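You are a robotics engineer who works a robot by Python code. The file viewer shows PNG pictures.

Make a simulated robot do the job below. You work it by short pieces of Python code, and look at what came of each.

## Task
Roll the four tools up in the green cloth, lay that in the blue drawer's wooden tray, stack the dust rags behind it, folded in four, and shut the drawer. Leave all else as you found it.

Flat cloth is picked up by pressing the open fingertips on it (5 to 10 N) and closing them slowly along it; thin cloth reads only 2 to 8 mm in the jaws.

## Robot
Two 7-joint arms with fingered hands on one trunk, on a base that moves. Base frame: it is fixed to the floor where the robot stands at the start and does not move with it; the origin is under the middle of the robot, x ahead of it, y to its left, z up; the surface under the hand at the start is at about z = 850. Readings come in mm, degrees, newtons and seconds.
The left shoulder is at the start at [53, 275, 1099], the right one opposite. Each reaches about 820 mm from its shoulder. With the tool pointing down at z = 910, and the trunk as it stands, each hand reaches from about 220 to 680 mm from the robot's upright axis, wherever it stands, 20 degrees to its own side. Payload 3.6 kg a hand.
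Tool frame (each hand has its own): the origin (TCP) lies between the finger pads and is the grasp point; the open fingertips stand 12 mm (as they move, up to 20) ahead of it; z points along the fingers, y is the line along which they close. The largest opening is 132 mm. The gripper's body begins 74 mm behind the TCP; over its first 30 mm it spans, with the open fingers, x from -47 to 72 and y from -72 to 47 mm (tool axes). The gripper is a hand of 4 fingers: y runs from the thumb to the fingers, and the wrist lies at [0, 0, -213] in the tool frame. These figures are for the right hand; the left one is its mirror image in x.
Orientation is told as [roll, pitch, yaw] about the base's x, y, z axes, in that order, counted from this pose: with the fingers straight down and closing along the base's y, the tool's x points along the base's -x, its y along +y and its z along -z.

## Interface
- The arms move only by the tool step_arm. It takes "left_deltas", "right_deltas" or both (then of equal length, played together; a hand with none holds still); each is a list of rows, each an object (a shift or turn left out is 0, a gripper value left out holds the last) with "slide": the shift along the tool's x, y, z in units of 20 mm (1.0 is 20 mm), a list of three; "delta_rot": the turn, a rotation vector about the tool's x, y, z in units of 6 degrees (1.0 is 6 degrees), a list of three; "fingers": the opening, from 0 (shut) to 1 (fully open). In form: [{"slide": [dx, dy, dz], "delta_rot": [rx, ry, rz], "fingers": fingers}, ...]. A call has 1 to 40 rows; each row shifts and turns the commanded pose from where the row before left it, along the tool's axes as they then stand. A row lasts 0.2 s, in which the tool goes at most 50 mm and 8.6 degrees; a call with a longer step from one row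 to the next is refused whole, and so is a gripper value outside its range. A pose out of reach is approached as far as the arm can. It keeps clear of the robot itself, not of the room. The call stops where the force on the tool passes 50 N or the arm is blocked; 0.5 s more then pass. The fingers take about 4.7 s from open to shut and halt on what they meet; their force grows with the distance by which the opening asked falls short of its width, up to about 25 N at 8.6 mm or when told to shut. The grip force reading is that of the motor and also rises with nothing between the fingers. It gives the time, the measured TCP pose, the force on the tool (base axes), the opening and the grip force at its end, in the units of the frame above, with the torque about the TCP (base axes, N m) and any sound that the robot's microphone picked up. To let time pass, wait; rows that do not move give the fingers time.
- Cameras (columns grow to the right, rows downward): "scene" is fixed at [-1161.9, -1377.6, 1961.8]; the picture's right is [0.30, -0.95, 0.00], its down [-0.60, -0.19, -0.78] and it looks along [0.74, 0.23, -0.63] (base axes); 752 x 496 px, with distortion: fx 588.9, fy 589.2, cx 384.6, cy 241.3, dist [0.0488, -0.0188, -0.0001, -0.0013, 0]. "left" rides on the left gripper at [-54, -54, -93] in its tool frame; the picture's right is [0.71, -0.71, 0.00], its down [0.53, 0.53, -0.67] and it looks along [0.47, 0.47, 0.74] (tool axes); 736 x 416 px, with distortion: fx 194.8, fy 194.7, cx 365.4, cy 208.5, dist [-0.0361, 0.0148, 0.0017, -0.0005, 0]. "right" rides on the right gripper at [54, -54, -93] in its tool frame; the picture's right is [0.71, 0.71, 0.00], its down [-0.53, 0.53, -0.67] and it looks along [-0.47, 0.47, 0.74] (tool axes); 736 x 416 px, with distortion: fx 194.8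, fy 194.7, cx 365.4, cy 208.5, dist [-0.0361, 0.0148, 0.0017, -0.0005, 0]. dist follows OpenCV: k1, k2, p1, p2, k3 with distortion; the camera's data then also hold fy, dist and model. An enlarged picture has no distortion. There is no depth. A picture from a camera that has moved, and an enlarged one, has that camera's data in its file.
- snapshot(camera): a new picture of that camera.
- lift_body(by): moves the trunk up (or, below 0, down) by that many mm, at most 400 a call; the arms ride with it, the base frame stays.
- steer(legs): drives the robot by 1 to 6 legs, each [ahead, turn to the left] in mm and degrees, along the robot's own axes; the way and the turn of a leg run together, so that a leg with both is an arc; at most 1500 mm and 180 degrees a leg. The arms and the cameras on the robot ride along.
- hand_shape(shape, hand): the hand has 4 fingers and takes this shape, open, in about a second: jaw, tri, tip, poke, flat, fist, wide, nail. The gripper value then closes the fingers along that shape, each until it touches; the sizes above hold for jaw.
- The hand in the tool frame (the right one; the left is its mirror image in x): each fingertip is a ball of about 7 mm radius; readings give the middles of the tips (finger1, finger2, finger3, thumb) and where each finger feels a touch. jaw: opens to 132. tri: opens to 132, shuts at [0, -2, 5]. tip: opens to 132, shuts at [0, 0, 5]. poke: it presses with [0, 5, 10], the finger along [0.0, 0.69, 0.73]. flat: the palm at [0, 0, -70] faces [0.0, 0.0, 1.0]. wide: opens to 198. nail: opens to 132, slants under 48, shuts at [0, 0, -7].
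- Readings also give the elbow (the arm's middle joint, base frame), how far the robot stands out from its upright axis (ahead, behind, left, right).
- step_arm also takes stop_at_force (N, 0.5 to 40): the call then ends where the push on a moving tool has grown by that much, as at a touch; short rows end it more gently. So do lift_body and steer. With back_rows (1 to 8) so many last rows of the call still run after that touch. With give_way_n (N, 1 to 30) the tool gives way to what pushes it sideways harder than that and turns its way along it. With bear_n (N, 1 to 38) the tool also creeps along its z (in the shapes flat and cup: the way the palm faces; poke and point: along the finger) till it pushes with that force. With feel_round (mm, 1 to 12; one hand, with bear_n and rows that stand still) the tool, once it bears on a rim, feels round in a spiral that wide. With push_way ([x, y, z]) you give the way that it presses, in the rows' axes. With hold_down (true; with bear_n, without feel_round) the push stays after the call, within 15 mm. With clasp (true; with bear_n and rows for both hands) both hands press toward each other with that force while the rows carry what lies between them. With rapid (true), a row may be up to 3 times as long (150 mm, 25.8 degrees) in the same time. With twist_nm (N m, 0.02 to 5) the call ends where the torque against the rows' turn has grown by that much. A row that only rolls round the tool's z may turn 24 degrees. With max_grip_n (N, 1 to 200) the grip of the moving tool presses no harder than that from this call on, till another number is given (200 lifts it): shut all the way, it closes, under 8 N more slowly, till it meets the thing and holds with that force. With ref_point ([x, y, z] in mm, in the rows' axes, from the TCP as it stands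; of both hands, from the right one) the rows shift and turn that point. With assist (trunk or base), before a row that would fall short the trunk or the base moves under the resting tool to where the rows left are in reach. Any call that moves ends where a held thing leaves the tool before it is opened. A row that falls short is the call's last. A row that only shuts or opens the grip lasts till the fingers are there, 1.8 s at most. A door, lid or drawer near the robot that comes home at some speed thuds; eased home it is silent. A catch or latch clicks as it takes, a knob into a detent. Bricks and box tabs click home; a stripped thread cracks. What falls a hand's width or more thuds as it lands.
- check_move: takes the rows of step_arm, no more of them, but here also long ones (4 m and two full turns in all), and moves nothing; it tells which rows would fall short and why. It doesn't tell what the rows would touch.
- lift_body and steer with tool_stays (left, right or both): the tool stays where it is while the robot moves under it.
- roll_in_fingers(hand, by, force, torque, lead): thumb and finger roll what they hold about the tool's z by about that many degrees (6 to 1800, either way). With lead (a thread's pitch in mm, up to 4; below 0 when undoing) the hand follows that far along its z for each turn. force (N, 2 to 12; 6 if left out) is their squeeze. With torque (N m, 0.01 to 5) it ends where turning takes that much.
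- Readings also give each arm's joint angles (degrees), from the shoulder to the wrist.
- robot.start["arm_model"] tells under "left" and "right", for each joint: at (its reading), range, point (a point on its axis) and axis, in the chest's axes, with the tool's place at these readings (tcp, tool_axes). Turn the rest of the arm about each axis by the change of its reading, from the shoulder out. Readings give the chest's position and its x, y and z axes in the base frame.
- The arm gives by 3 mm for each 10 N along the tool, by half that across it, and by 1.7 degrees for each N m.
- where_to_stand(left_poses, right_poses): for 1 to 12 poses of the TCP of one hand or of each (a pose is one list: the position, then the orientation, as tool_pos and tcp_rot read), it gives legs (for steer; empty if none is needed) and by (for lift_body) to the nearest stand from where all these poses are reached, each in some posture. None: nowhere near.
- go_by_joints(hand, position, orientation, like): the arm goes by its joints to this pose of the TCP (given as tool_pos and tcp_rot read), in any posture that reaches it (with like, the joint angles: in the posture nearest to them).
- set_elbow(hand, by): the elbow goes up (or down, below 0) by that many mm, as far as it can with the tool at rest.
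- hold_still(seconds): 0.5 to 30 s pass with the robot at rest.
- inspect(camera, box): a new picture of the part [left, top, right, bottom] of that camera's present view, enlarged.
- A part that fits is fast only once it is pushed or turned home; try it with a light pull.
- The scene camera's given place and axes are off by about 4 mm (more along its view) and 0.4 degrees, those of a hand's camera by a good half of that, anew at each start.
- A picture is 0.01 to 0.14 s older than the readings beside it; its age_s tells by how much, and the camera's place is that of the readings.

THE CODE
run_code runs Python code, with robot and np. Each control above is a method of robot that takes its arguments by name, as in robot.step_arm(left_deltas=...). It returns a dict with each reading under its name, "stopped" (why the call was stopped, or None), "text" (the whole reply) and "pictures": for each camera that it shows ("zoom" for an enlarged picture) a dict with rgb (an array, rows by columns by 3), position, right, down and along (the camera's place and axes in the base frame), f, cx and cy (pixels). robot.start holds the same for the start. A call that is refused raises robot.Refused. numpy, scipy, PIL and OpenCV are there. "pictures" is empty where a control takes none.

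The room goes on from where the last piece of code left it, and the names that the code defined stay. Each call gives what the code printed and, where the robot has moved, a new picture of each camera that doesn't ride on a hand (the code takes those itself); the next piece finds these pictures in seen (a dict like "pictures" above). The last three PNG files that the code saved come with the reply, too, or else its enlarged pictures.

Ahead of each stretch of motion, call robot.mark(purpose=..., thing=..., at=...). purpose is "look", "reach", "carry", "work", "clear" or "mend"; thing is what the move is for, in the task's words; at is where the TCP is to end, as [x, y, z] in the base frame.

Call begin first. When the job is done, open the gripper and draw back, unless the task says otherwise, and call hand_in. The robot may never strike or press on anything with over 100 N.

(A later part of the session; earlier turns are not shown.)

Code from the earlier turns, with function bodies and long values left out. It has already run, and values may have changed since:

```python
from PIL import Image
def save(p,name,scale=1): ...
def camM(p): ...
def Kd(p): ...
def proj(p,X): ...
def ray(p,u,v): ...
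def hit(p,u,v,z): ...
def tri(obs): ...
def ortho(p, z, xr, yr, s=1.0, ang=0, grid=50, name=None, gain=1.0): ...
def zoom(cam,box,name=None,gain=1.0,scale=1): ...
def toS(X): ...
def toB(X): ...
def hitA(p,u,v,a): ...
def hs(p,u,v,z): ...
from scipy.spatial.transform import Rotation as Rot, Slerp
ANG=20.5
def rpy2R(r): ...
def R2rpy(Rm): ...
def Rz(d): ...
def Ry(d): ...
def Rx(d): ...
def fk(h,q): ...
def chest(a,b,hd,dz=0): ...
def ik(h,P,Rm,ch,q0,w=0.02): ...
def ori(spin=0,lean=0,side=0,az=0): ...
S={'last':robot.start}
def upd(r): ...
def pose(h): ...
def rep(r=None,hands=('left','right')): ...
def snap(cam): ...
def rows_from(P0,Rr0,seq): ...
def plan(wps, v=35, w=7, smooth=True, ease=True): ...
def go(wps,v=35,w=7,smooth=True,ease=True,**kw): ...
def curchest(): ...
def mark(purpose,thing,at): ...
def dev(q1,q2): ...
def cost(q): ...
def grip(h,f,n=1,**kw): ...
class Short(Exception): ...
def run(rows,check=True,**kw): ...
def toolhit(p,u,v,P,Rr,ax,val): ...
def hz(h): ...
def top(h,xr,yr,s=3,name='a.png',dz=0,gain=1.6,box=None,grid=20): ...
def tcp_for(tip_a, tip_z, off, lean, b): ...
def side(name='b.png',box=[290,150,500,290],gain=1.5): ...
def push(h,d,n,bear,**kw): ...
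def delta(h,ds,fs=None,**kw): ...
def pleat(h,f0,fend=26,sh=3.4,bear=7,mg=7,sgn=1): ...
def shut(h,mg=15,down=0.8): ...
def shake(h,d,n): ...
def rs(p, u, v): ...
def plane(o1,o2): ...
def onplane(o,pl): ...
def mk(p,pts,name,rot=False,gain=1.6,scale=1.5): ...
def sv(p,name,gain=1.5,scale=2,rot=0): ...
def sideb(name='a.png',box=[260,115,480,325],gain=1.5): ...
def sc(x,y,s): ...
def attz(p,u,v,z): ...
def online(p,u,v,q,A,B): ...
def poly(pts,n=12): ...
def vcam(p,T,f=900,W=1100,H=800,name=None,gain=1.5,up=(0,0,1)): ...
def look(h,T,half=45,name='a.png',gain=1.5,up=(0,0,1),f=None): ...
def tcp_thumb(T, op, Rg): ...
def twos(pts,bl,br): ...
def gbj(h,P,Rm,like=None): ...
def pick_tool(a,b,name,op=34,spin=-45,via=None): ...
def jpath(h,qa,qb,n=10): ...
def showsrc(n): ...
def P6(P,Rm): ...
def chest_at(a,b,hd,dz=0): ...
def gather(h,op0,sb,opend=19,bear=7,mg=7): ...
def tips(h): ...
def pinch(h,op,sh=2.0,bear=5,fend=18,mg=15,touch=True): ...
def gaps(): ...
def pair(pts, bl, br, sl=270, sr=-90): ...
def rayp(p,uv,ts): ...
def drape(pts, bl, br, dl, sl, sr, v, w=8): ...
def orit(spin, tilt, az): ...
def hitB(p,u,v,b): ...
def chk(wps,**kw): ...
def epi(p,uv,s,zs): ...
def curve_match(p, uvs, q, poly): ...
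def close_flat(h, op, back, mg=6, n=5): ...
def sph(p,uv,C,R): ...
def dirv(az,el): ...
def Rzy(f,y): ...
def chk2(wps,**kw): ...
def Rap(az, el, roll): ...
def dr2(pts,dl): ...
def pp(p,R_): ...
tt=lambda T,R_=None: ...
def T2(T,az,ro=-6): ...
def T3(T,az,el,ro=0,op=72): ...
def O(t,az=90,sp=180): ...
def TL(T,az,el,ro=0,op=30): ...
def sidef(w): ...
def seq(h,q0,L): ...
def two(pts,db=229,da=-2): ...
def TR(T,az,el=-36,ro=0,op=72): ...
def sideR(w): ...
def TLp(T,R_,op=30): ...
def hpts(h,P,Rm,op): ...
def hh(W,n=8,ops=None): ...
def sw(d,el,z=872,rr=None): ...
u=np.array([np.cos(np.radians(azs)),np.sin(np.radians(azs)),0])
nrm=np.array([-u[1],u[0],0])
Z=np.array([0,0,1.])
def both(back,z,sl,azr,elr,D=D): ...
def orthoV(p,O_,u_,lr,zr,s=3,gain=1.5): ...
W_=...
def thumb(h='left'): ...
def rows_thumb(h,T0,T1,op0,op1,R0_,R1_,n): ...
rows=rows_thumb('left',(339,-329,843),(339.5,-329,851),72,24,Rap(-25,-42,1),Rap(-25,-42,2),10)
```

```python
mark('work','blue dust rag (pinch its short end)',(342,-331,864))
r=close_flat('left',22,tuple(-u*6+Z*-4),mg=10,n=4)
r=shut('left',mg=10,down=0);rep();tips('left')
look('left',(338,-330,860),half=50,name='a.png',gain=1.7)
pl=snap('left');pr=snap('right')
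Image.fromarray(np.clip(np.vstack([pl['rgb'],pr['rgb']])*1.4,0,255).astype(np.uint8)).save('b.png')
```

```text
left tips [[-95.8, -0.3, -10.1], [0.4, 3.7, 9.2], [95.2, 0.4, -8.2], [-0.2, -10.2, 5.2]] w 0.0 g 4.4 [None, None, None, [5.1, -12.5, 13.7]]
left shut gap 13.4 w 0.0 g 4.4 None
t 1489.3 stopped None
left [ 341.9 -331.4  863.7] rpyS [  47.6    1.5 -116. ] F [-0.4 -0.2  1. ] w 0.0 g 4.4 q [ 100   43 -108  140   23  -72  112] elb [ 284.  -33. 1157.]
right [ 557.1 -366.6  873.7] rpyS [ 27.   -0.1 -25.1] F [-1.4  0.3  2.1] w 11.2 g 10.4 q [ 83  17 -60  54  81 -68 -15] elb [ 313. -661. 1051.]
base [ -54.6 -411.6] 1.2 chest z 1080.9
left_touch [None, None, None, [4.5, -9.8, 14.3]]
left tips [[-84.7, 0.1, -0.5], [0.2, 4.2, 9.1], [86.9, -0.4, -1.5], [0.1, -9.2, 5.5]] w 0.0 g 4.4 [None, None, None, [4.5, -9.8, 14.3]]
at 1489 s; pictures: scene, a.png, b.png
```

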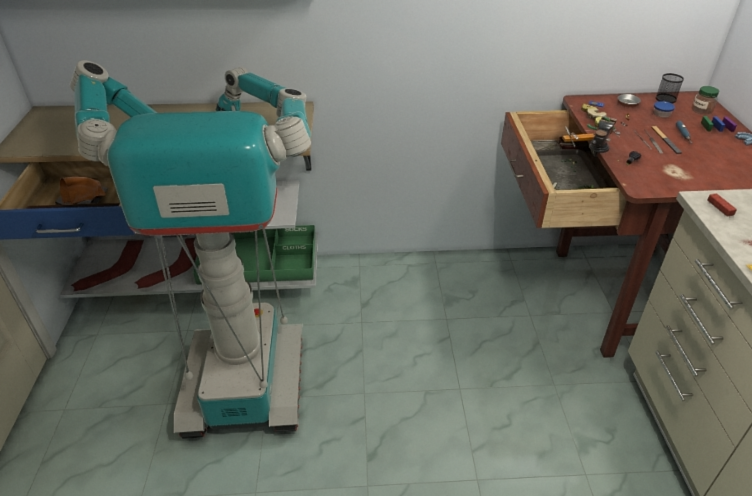

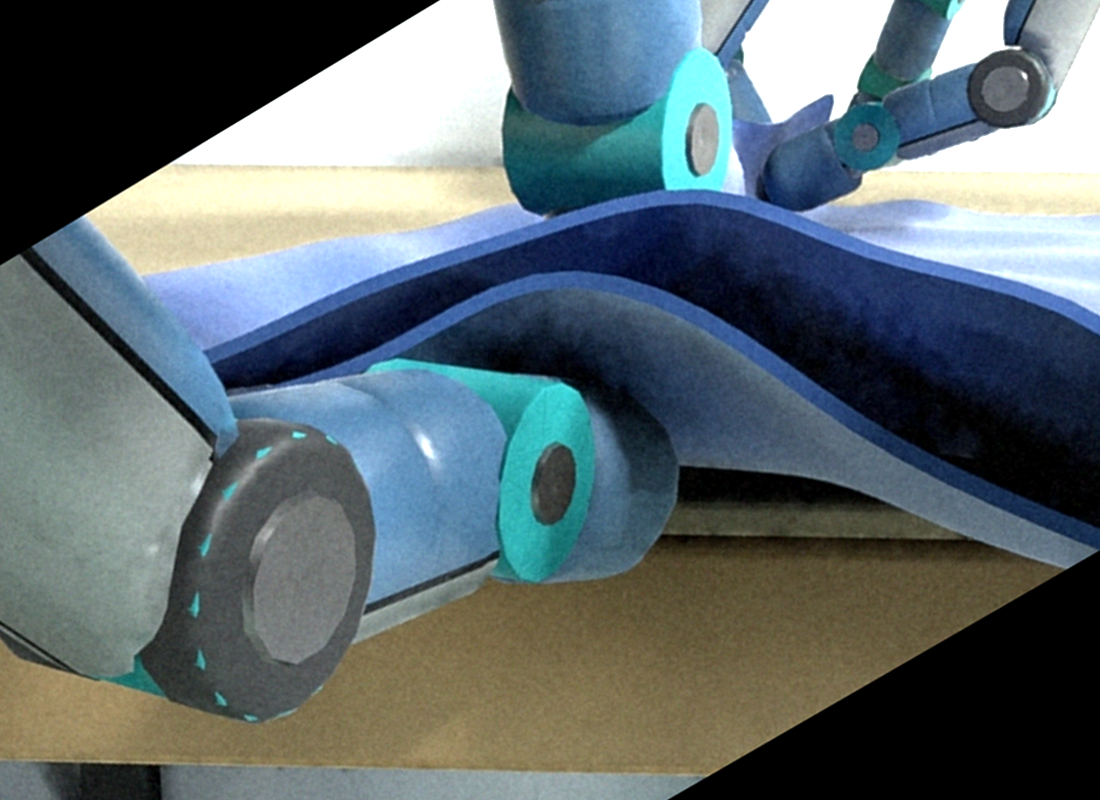

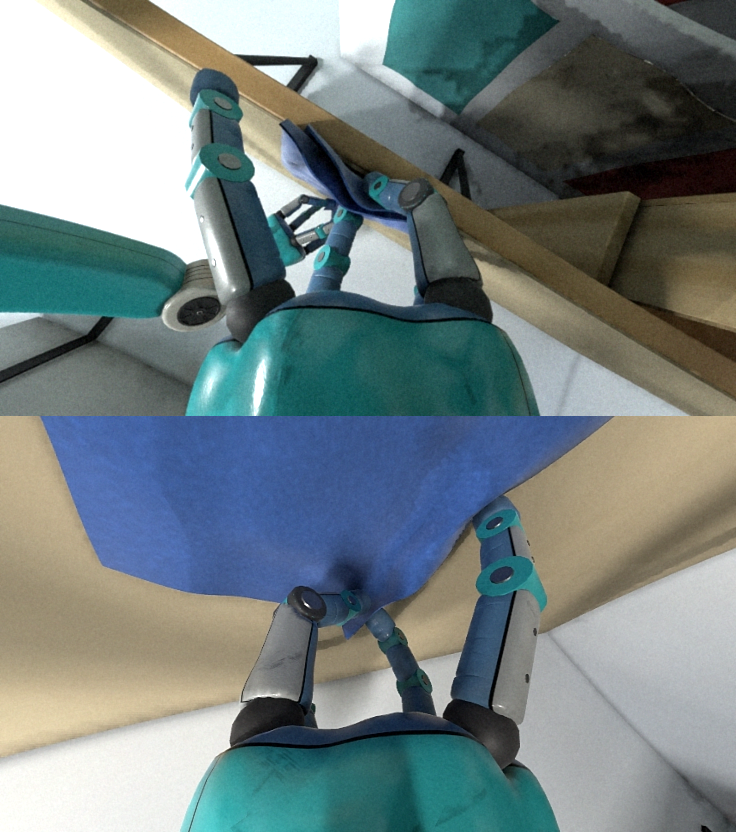

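```python
P,Rr=pose('left');d=(Rr.T@toB(np.array([-0.5,0.2,2.0]))/20).tolist()
r=upd(robot.step_arm(left_deltas=[{'slide':d,'fingers':0},{'slide':d,'fingers':0},{'fingers':0},{},{}],max_grip_n=12));rep(hands=('left',));tips('left')
look('left',(338,-330,864),half=50,name='a.png',gain=1.7)
```

```text
t 1490.6 stopped None
left [ 342.1 -330.9  867.5] rpyS [  47.7    1.6 -116. ] F [ 1.7 -0.4  1.1] w 0.0 g 5.7 q [ 100   44 -107  140   24  -72  112] elb [ 284.  -32. 1160.]
base [ -54.6 -411.6] 1.2 chest z 1080.9
left tips [[-78.9, -0.5, 2.2], [-0.8, 5.0, 8.7], [83.1, -0.2, 0.2], [0.0, -8.8, 5.3]] w 0.0 g 5.7 None
at 1491 s; pictures: scene, a.png
```

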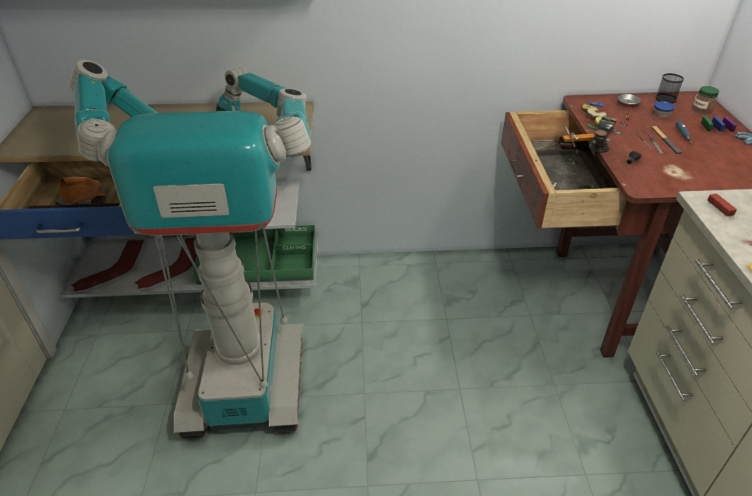

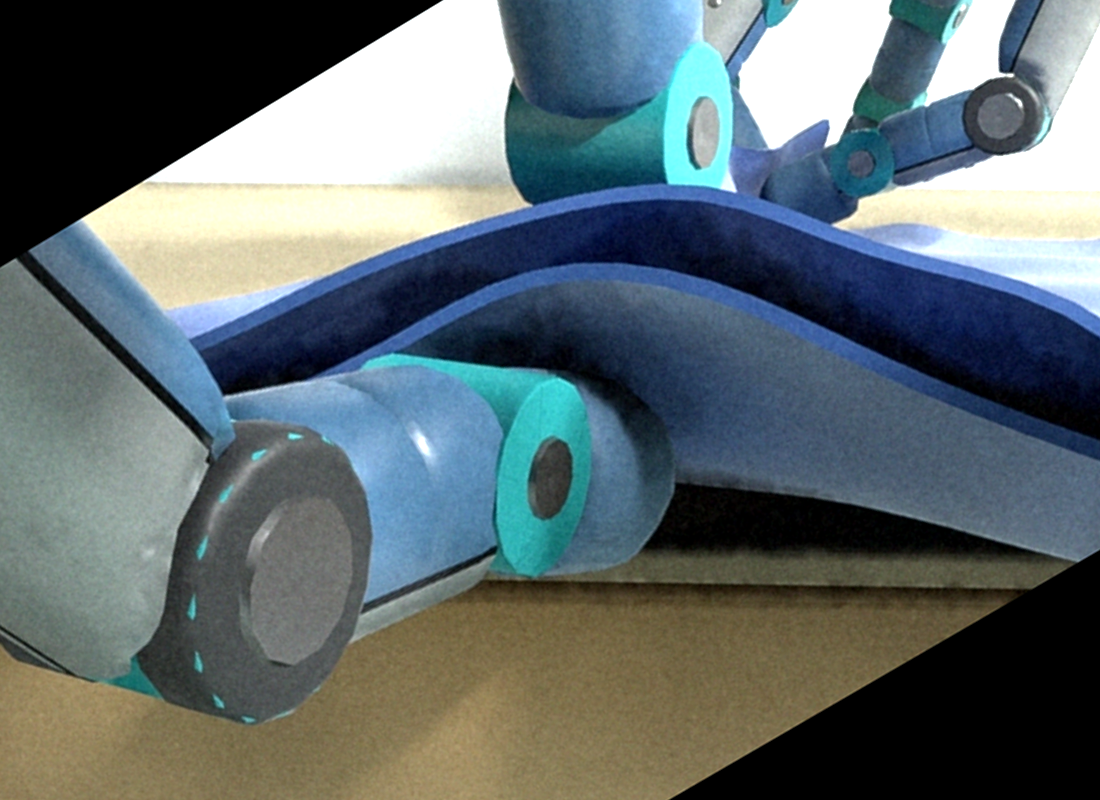

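```python
PR,RRn=toS(pose('right')[0]),pose('right')[1];PL,RLn=toS(pose('left')[0]),pose('left')[1]
mark('clear','blue dust rag (right hand lets go)',(450,-620,980))
dr=(RRn.T@toB(nrm*6+Z*8)/20/4).tolist()
r=upd(robot.step_arm(right_deltas=[{'slide':dr,'fingers':28/132}]*4+[{}],max_grip_n=12));tips('right')
W={'right':[(PR+nrm*5+Z*45,RRn,32),((520,-480,965),Rap(30,-78,0),32),((450,-620,980),ori(270),32)],
   'left':[(PL+Z*4,RLn,None),(PL+Z*15+u*2,Rap(-25,-45,1),None),(PL+Z*35+u*6,Rap(-25,-50,0),None)]}
print(hh(W,n=3))
r=go(W,v=30,w=6);rep();tips('left')
pl=snap('left');pr=snap('right')
Image.fromarray(np.clip(np.vstack([pl['rgb'],pr['rgb']])*1.4,0,255).astype(np.uint8)).save('b.png')
look('left',tuple(PL+Z*25+u*10),half=70,name='a.png',gain=1.7)
```

```text
right tips [[96.1, 0.8, -9.1], [-0.2, 21.2, 5.7], [-92.4, 0.4, -4.0], [0.2, -20.4, 4.7]] w 26.6 g 0.0 None
[[96, 100, 105], [109, 115, 128], [141, 164, 180]]
t 1495.3 stopped None
left [ 347.2 -333.8  902.7] rpyS [  39.9    0.  -115.1] F [ 2.  -0.7  0.7] w 0.0 g 5.4 q [ 110   48 -103  138   45  -62  104] elb [ 267.  -27. 1210.]
right [ 449.4 -620.7  980.7] rpyS [  0.3   0.  -89.8] F [-0.5  0.2  1.3] w 30.2 g 0.0 q [  88   55  -60   92   96 -102   58] elb [ 274. -843. 1131.]
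base [ -54.6 -411.6] 1.2 chest z 1076.0
left tips [[-78.1, 0.1, 3.1], [-0.8, 5.0, 8.7], [82.3, -0.4, 2.8], [0.0, -8.8, 5.3]] w 0.0 g 5.4 None
at 1495 s; pictures: scene, b.png, a.png
```

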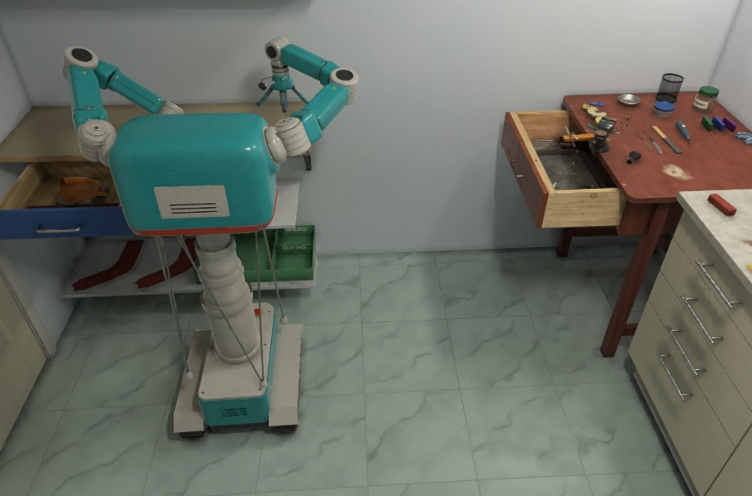

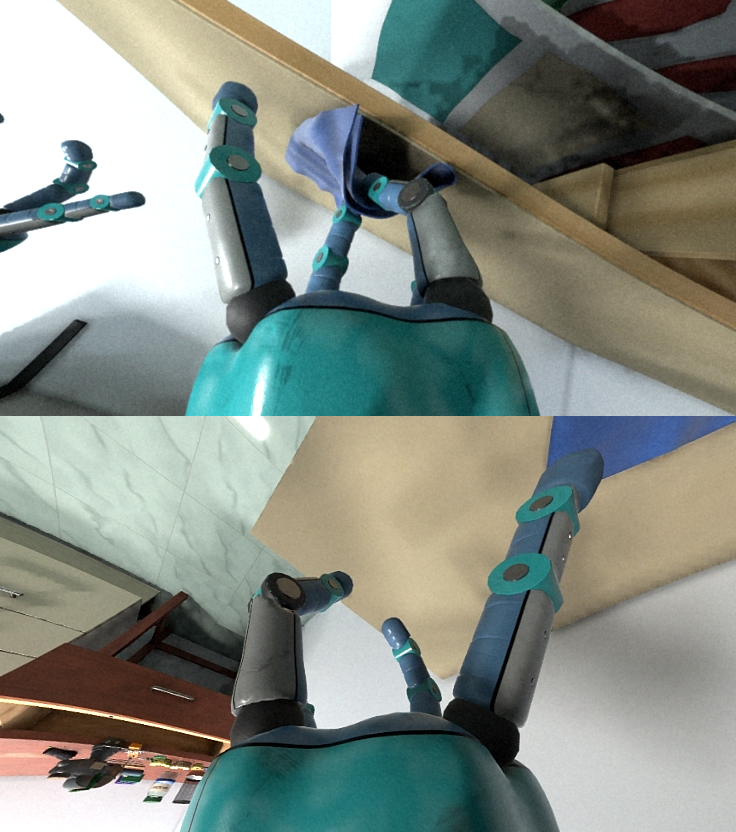

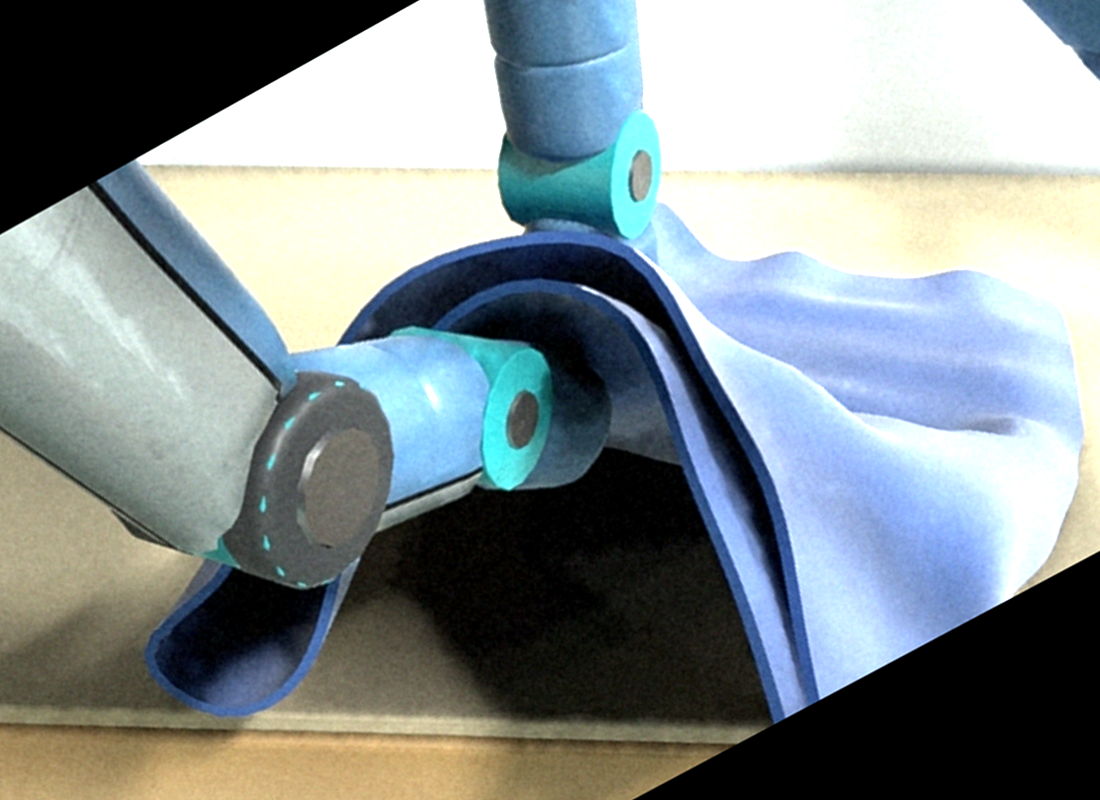

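```python
W1=[((358,-336,960),Rap(-25,-60,0),None),((366,-334,1040),Rap(-22,-74,0),None),((360,-315,1100),Rap(-5,-84,0),None),((310,-200,1105),ori(305),None),((262,-40,1098),ori(340),None),((252,120,1070),ori(360),None),((252,170,1030),ori(360),None)]
print(chk2({'left':W1},v=25,w=6))
ch=curchest();seq('left',S['last']['left_joint angles'],[(w[0],w[1],i) for i,w in enumerate(W1)])
```

```text
(33, 'every row is in reach')
0 (358, -336, 960) [116.  52. -95. 129.  76. -59.  82.] 0.0 [ 246.  -21. 1246.]
1 (366, -334, 1040) [120.  50. -85. 110. 106. -75.  61.] 0.0 [ 240.  -32. 1265.]
2 (360, -315, 1100) [125.  49. -84.  97. 120. -89.  67.] 0.0 [ 228.  -46. 1289.]
3 (310, -200, 1105) [129.  70. -91. 111. 128. -92.  99.] 0.0 [ 163.   48. 1291.]
4 (262, -40, 1098) [ 129.   99.  -94.  119.  124. -102.  116.] 0.0 [  50.  142. 1235.]
5 (252, 120, 1070) [ 123.  115.  -99.  106.  110. -107.  105.] 0.0 [ -18.  165. 1188.]
6 (252, 170, 1030) [ 119.  117. -104.  102.  105. -101.   95.] 0.0 [ -30.  167. 1178.]
at 1495 s; pictures: scene
```

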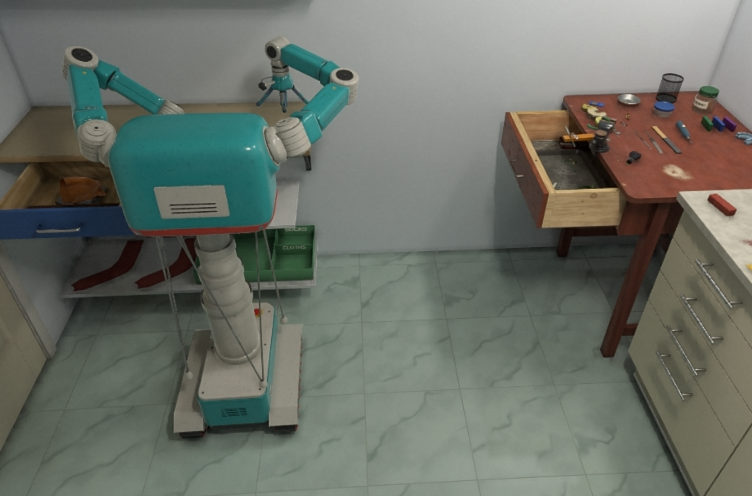

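```python
mark('carry','blue dust rag (to the stack in the drawer)',(252,165,1040))
W1[-2]=((252,100,1075),ori(358),None);W1[-1]=((252,165,1040),ori(360),None)
r=go({'left':W1},v=22,w=6);rep(hands=('left',));tips('left')
r=upd(robot.hold_still(seconds=1.0))
pl=snap('left')
Image.fromarray(np.clip(pl['rgb']*1.4,0,255).astype(np.uint8)).resize((1104,624)).save('a.png')
zs=zoom('scene',[0,70,190,230],'b.png',gain=1.5,scale=1.3)
```

```text
t 1502.8 stopped None
left [ 250.8  165.3 1039.6] rpyS [ 0.   0.  -0.2] F [ 1.6 -0.4  0.7] w 0.0 g 5.7 q [ 135  118 -116  102  104 -105   96] elb [ -28.  168. 1171.]
base [ -54.6 -411.6] 1.2 chest z 1076.9
left tips [[-78.1, 0.1, 3.1], [-0.8, 5.0, 8.7], [83.7, -0.4, -0.8], [0.0, -8.8, 5.3]] w 0.0 g 5.7 None
at 1504 s; pictures: scene, a.png, b.png
```

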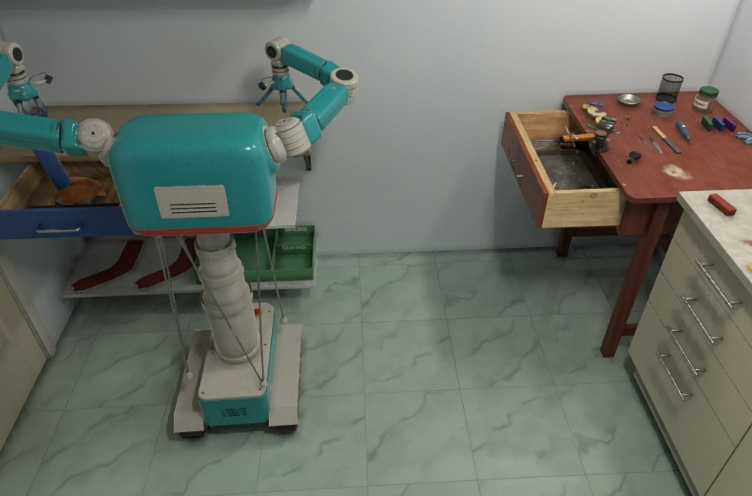

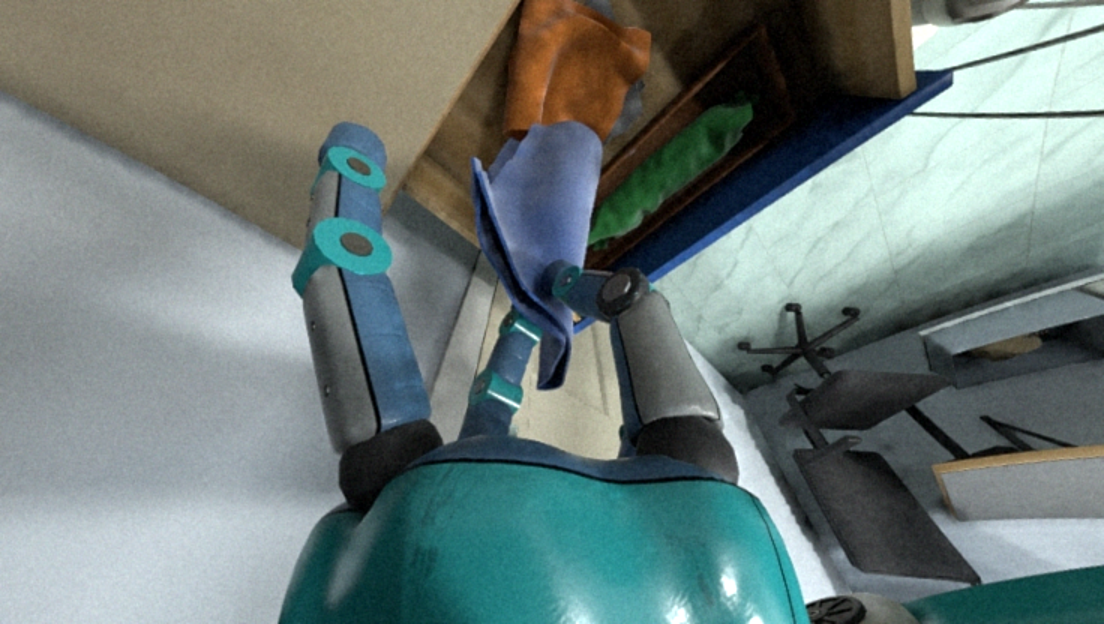

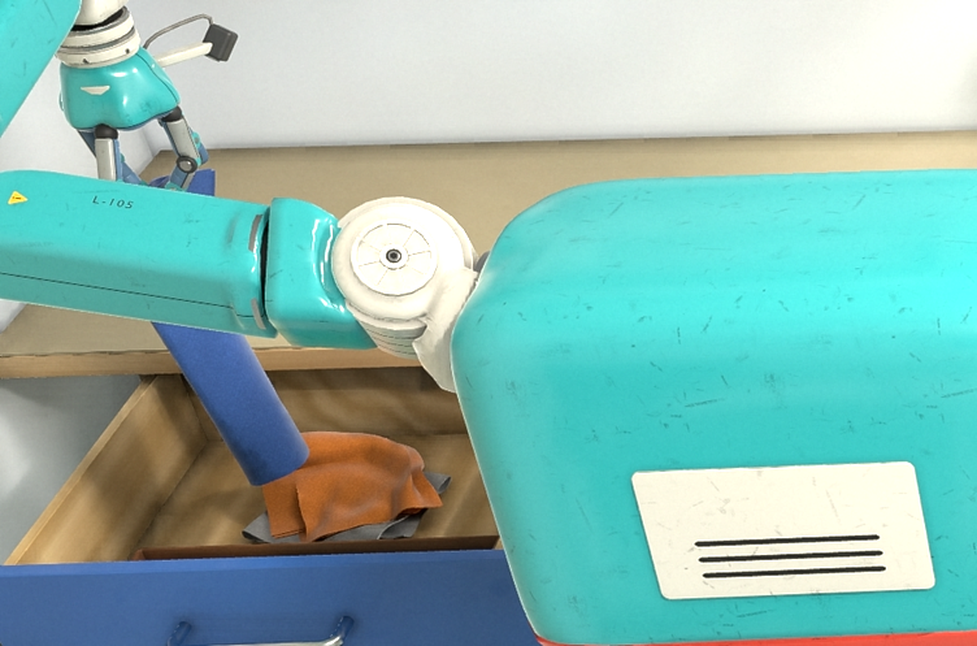

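```python
zl=zoom('left',[290,50,450,150]);ortho(zl,800,(150,370),(60,280),4,ang=ANG,gain=1.7,grid=20,name='a.png')
zs=zoom('scene',[25,150,115,210],'b.png',gain=1.8,scale=1.5)
zl2=zoom('left',[280,60,440,270],'c.png',gain=1.6,scale=2)
```

```text
at 1504 s; pictures: a.png, b.png, c.png
```

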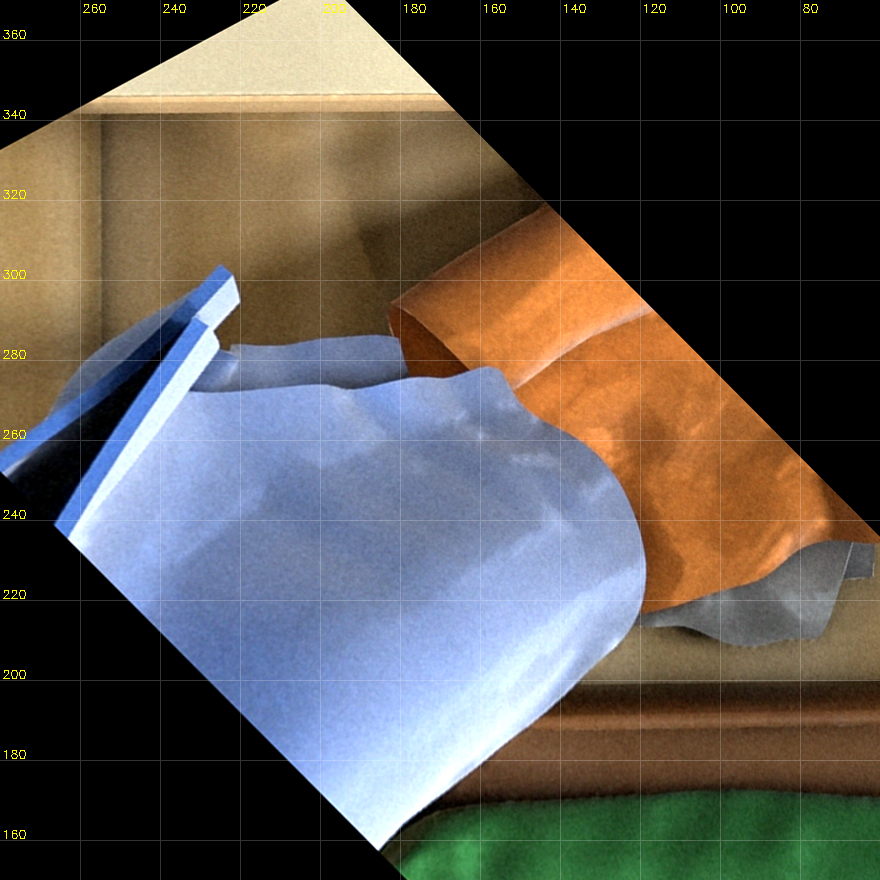

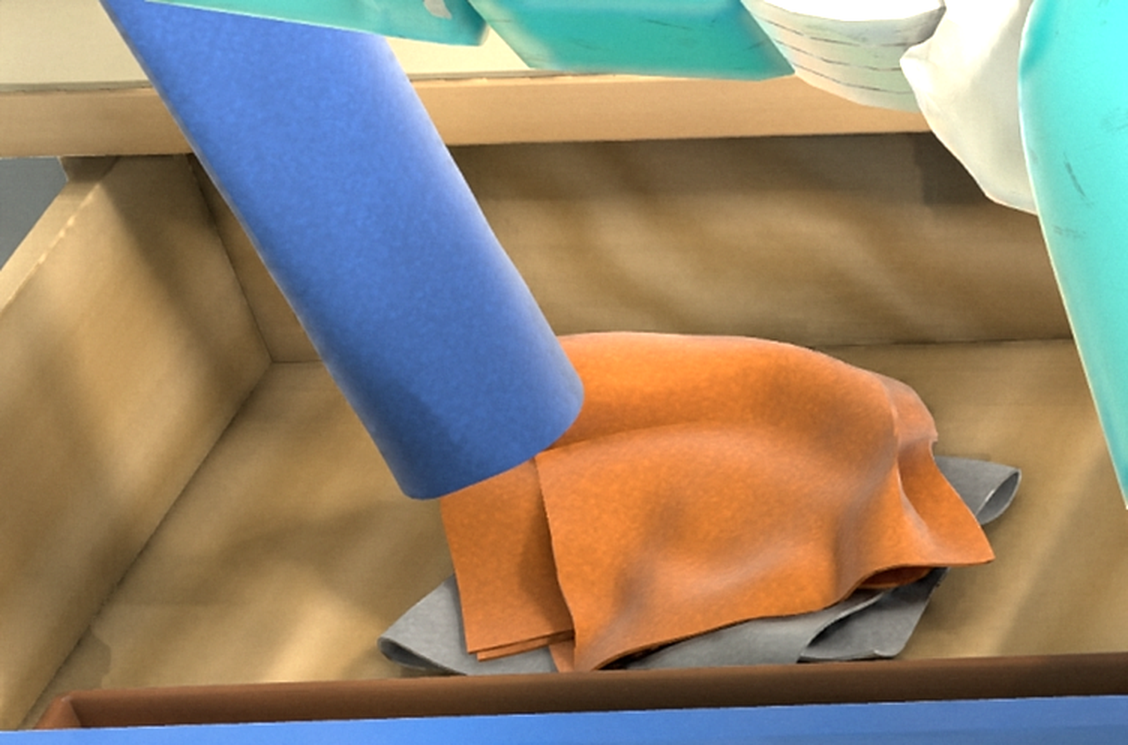

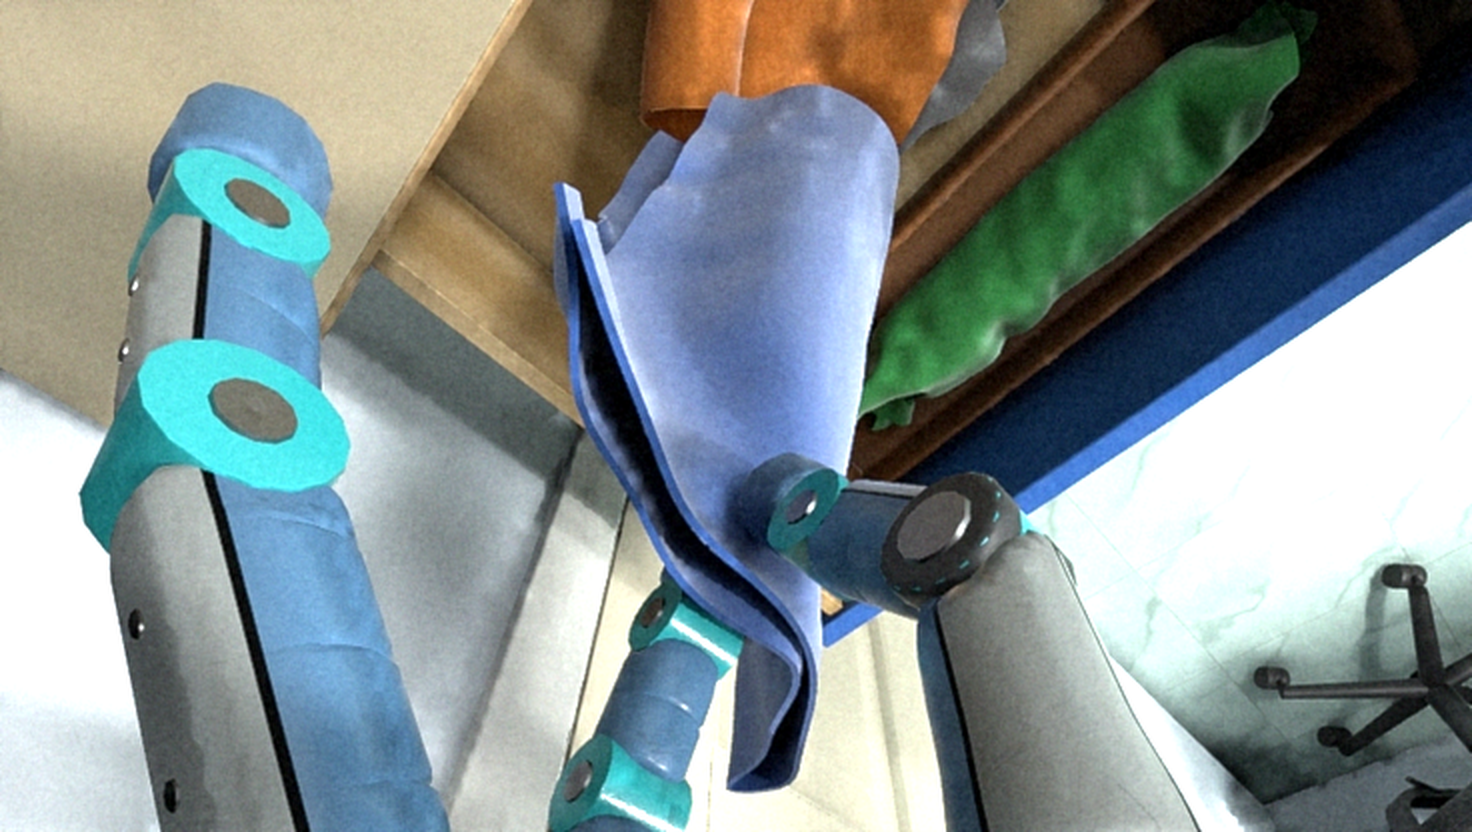

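```python
def OB(t,sp=360): return orit(sp,abs(t),90 if t>0 else -90) if t else ori(sp)
D1=[((273,188,1028),OB(0),None),((273,155,997),OB(6),None),((272,95,965),OB(14),None),((270,40,920),OB(20),None),((266,5,878),OB(20),None)]
D2=[((264,25,876),OB(0),None),((258,72,874),OB(-18),None),((250,115,850),OB(-32),None),((246,140,818),OB(-42),None),((244,148,797),OB(-45),None)]
print(chk2({'left':D1+D2},v=16,w=5))
ch=curchest();seq('left',S['last']['left_joint angles'],[(w[0],w[1],i) for i,w in enumerate(D1+D2)])
```

```text
(33, 'every row is in reach')
0 (273, 188, 1028) [ 132.  114. -119.   94.  104. -100.   91.] 0.0 [ -10.  166. 1184.]
1 (273, 155, 997) [ 131.  114. -121.  107.   99.  -95.  102.] 0.0 [ -13.  167. 1181.]
2 (272, 95, 965) [ 129.  109. -123.  122.   93.  -91.  121.] 0.0 [   9.  163. 1194.]
3 (270, 40, 920) [ 123.   98. -125.  132.   87.  -84.  140.] 0.0 [  65.  147. 1216.]
4 (266, 5, 878) [ 116.   89. -126.  135.   84.  -78.  152.] 0.0 [ 109.  131. 1219.]
5 (264, 25, 876) [ 116.  105. -126.  128.   96.  -68.  127.] 0.0 [  31.  162. 1193.]
6 (258, 72, 874) [ 115.  114. -129.  113.  117.  -66.   95.] 0.0 [ -12.  169. 1175.]
7 (250, 115, 850) [ 106.  109. -135.   95.  142.  -67.   66.] 0.0 [   6.  169. 1175.]
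8 (246, 140, 818) [  77.  101. -120.   79.  161.  -73.   47.] 0.0 [  46.  170. 1153.]
9 (244, 148, 797) [ 52.  98. -94.  73. 161. -78.  45.] 0.0 [  47.  176. 1120.]
at 1504 s; pictures: scene
```

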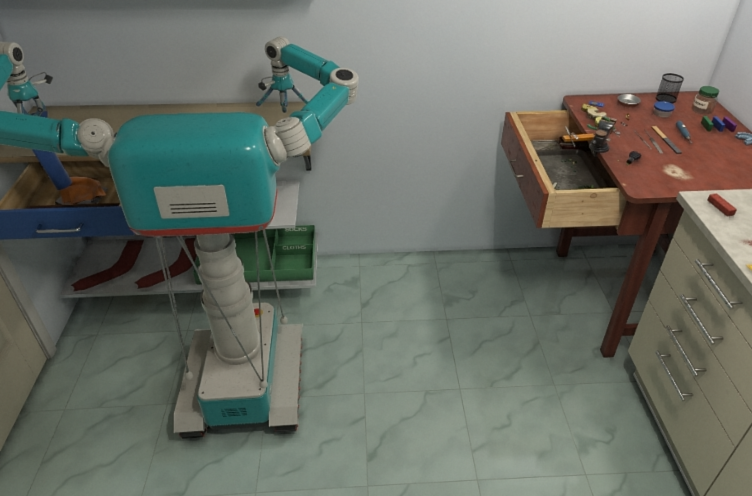

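```python
mark('work','blue dust rag (fold it in four on the stack)',(244,148,797))
r=go({'left':D1[:3]},v=14,w=5);rep(hands=('left',))
zs=zoom('scene',[20,135,130,215],'b.png',gain=1.8,scale=1.5)
pl=snap('left');ortho(pl,760,(140,380),(-20,280),3.3,ang=ANG,gain=1.7,grid=20,name='a.png')
```

```text
t 1506.9 stopped None
left [272.1  94.8 964.9] rpyS [13.6 -0.3  0.1] F [ 1.5 -0.6  0.7] w 0.0 g 5.3 q [ 126  110 -119  123   93  -91  120] elb [   7.  164. 1193.]
base [ -54.7 -411.7] 1.2 chest z 1076.9
at 1507 s; pictures: scene, b.png, a.png
```

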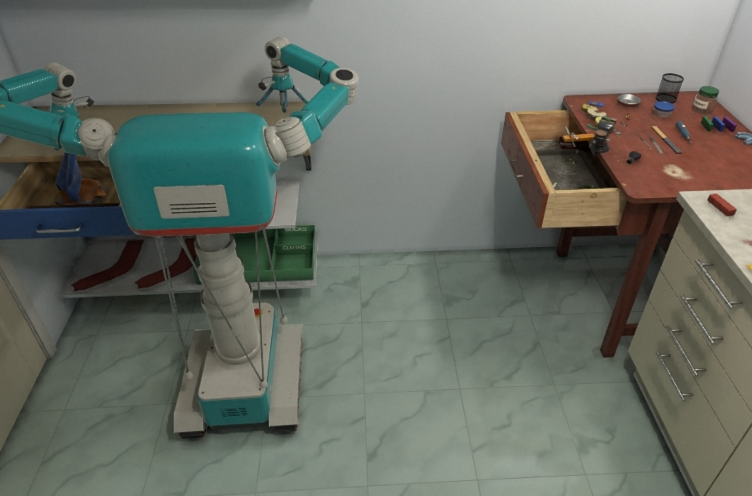

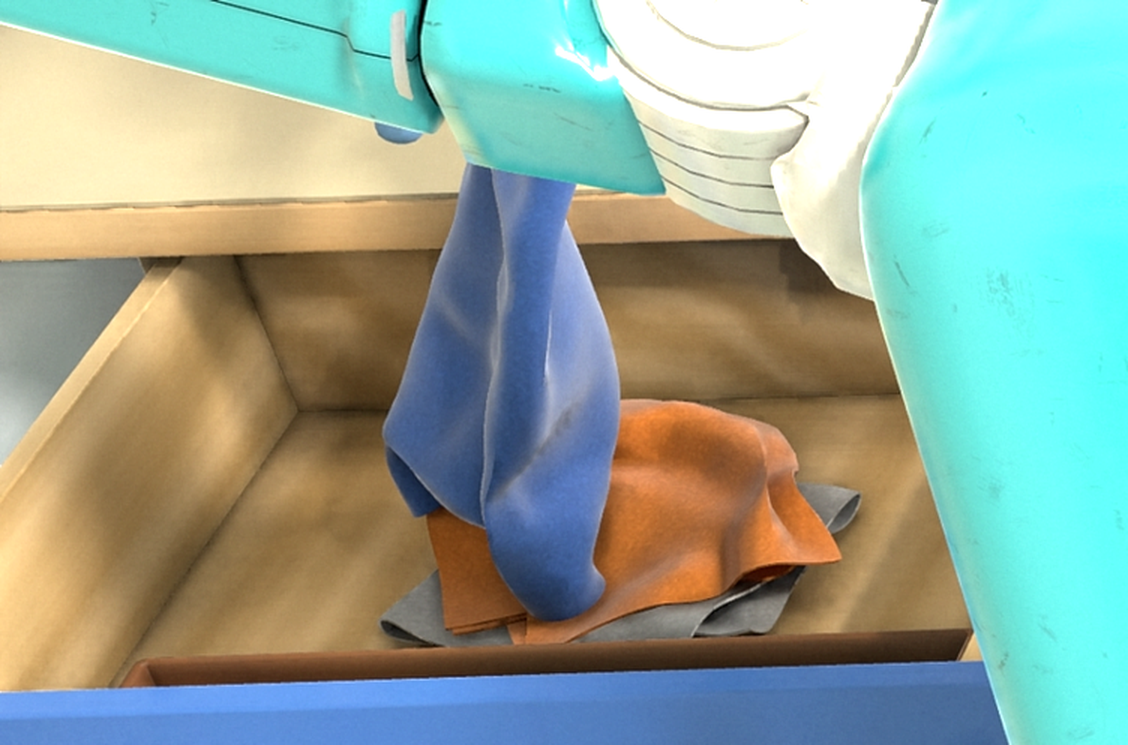

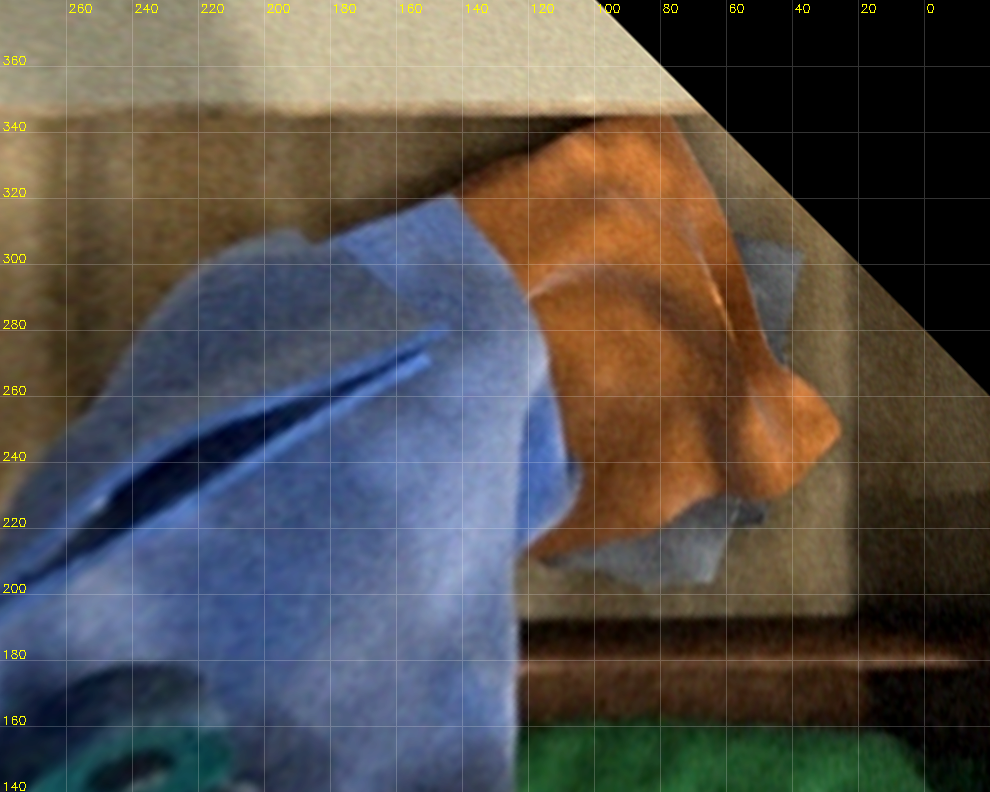

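```python
mark('mend','blue dust rag (set its end down farther left)',(272,140,968))
D1=[((273,140,1005),OB(12),None),((273,190,1034),OB(10),None),((273,224,1032),OB(10),None),((273,208,1004),OB(12),None),((272,140,972),OB(16),None)]
print(chk2({'left':D1},v=14,w=5))
r=go({'left':D1},v=[16,16,10,10,14],w=5);rep(hands=('left',))
zs=zoom('scene',[20,135,130,215],'b.png',gain=1.8,scale=1.5)
pl=snap('left');ortho(pl,760,(140,380),(-20,280),3.3,ang=ANG,gain=1.7,grid=20,name='a.png')
```

```text
(20, 'every row is in reach')
t 1511.8 stopped None
left [272.5 140.3 972.4] rpyS [16.   0.2  0. ] F [ 1.6 -0.5  0.9] w 0.0 g 5.3 q [ 119  112 -113  117   90  -93  112] elb [  -4.  166. 1187.]
base [ -54.6 -411.6] 1.2 chest z 1076.9
at 1512 s; pictures: scene, b.png, a.png
```

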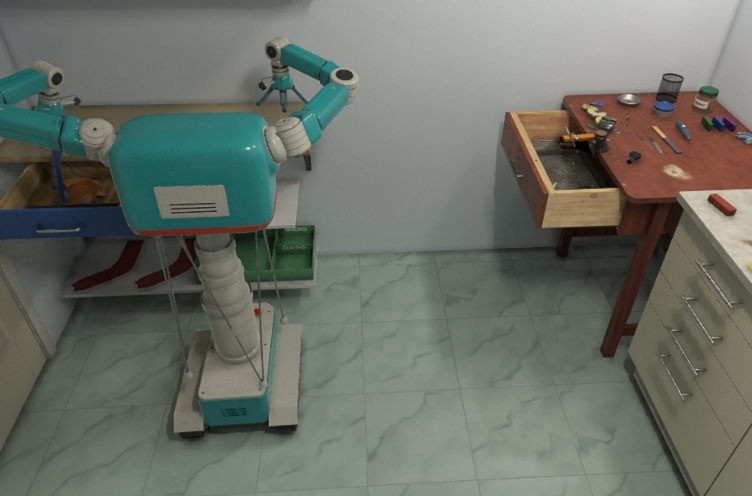

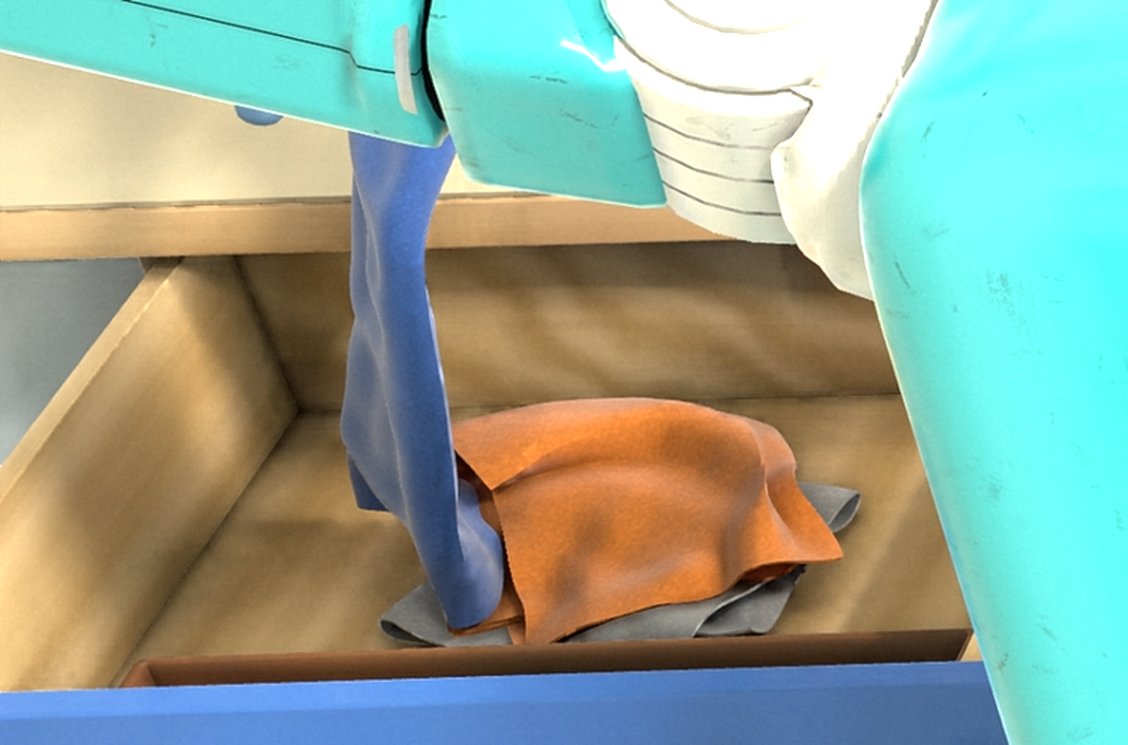

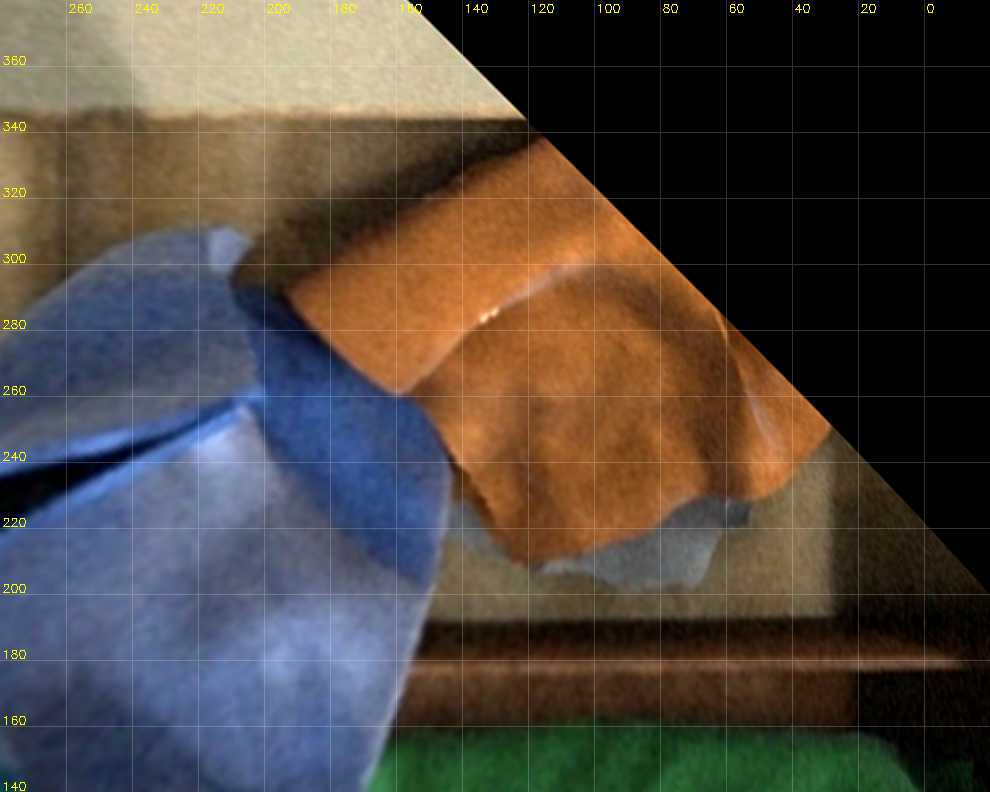

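```python
zs=zoom('scene',[45,170,95,203],'b.png',gain=2.0,scale=1.6)
look('left',(260,175,750),half=35,name='a.png',gain=1.9,up=(1,0,0))
```

```text
at 1512 s; pictures: b.png, a.png
```

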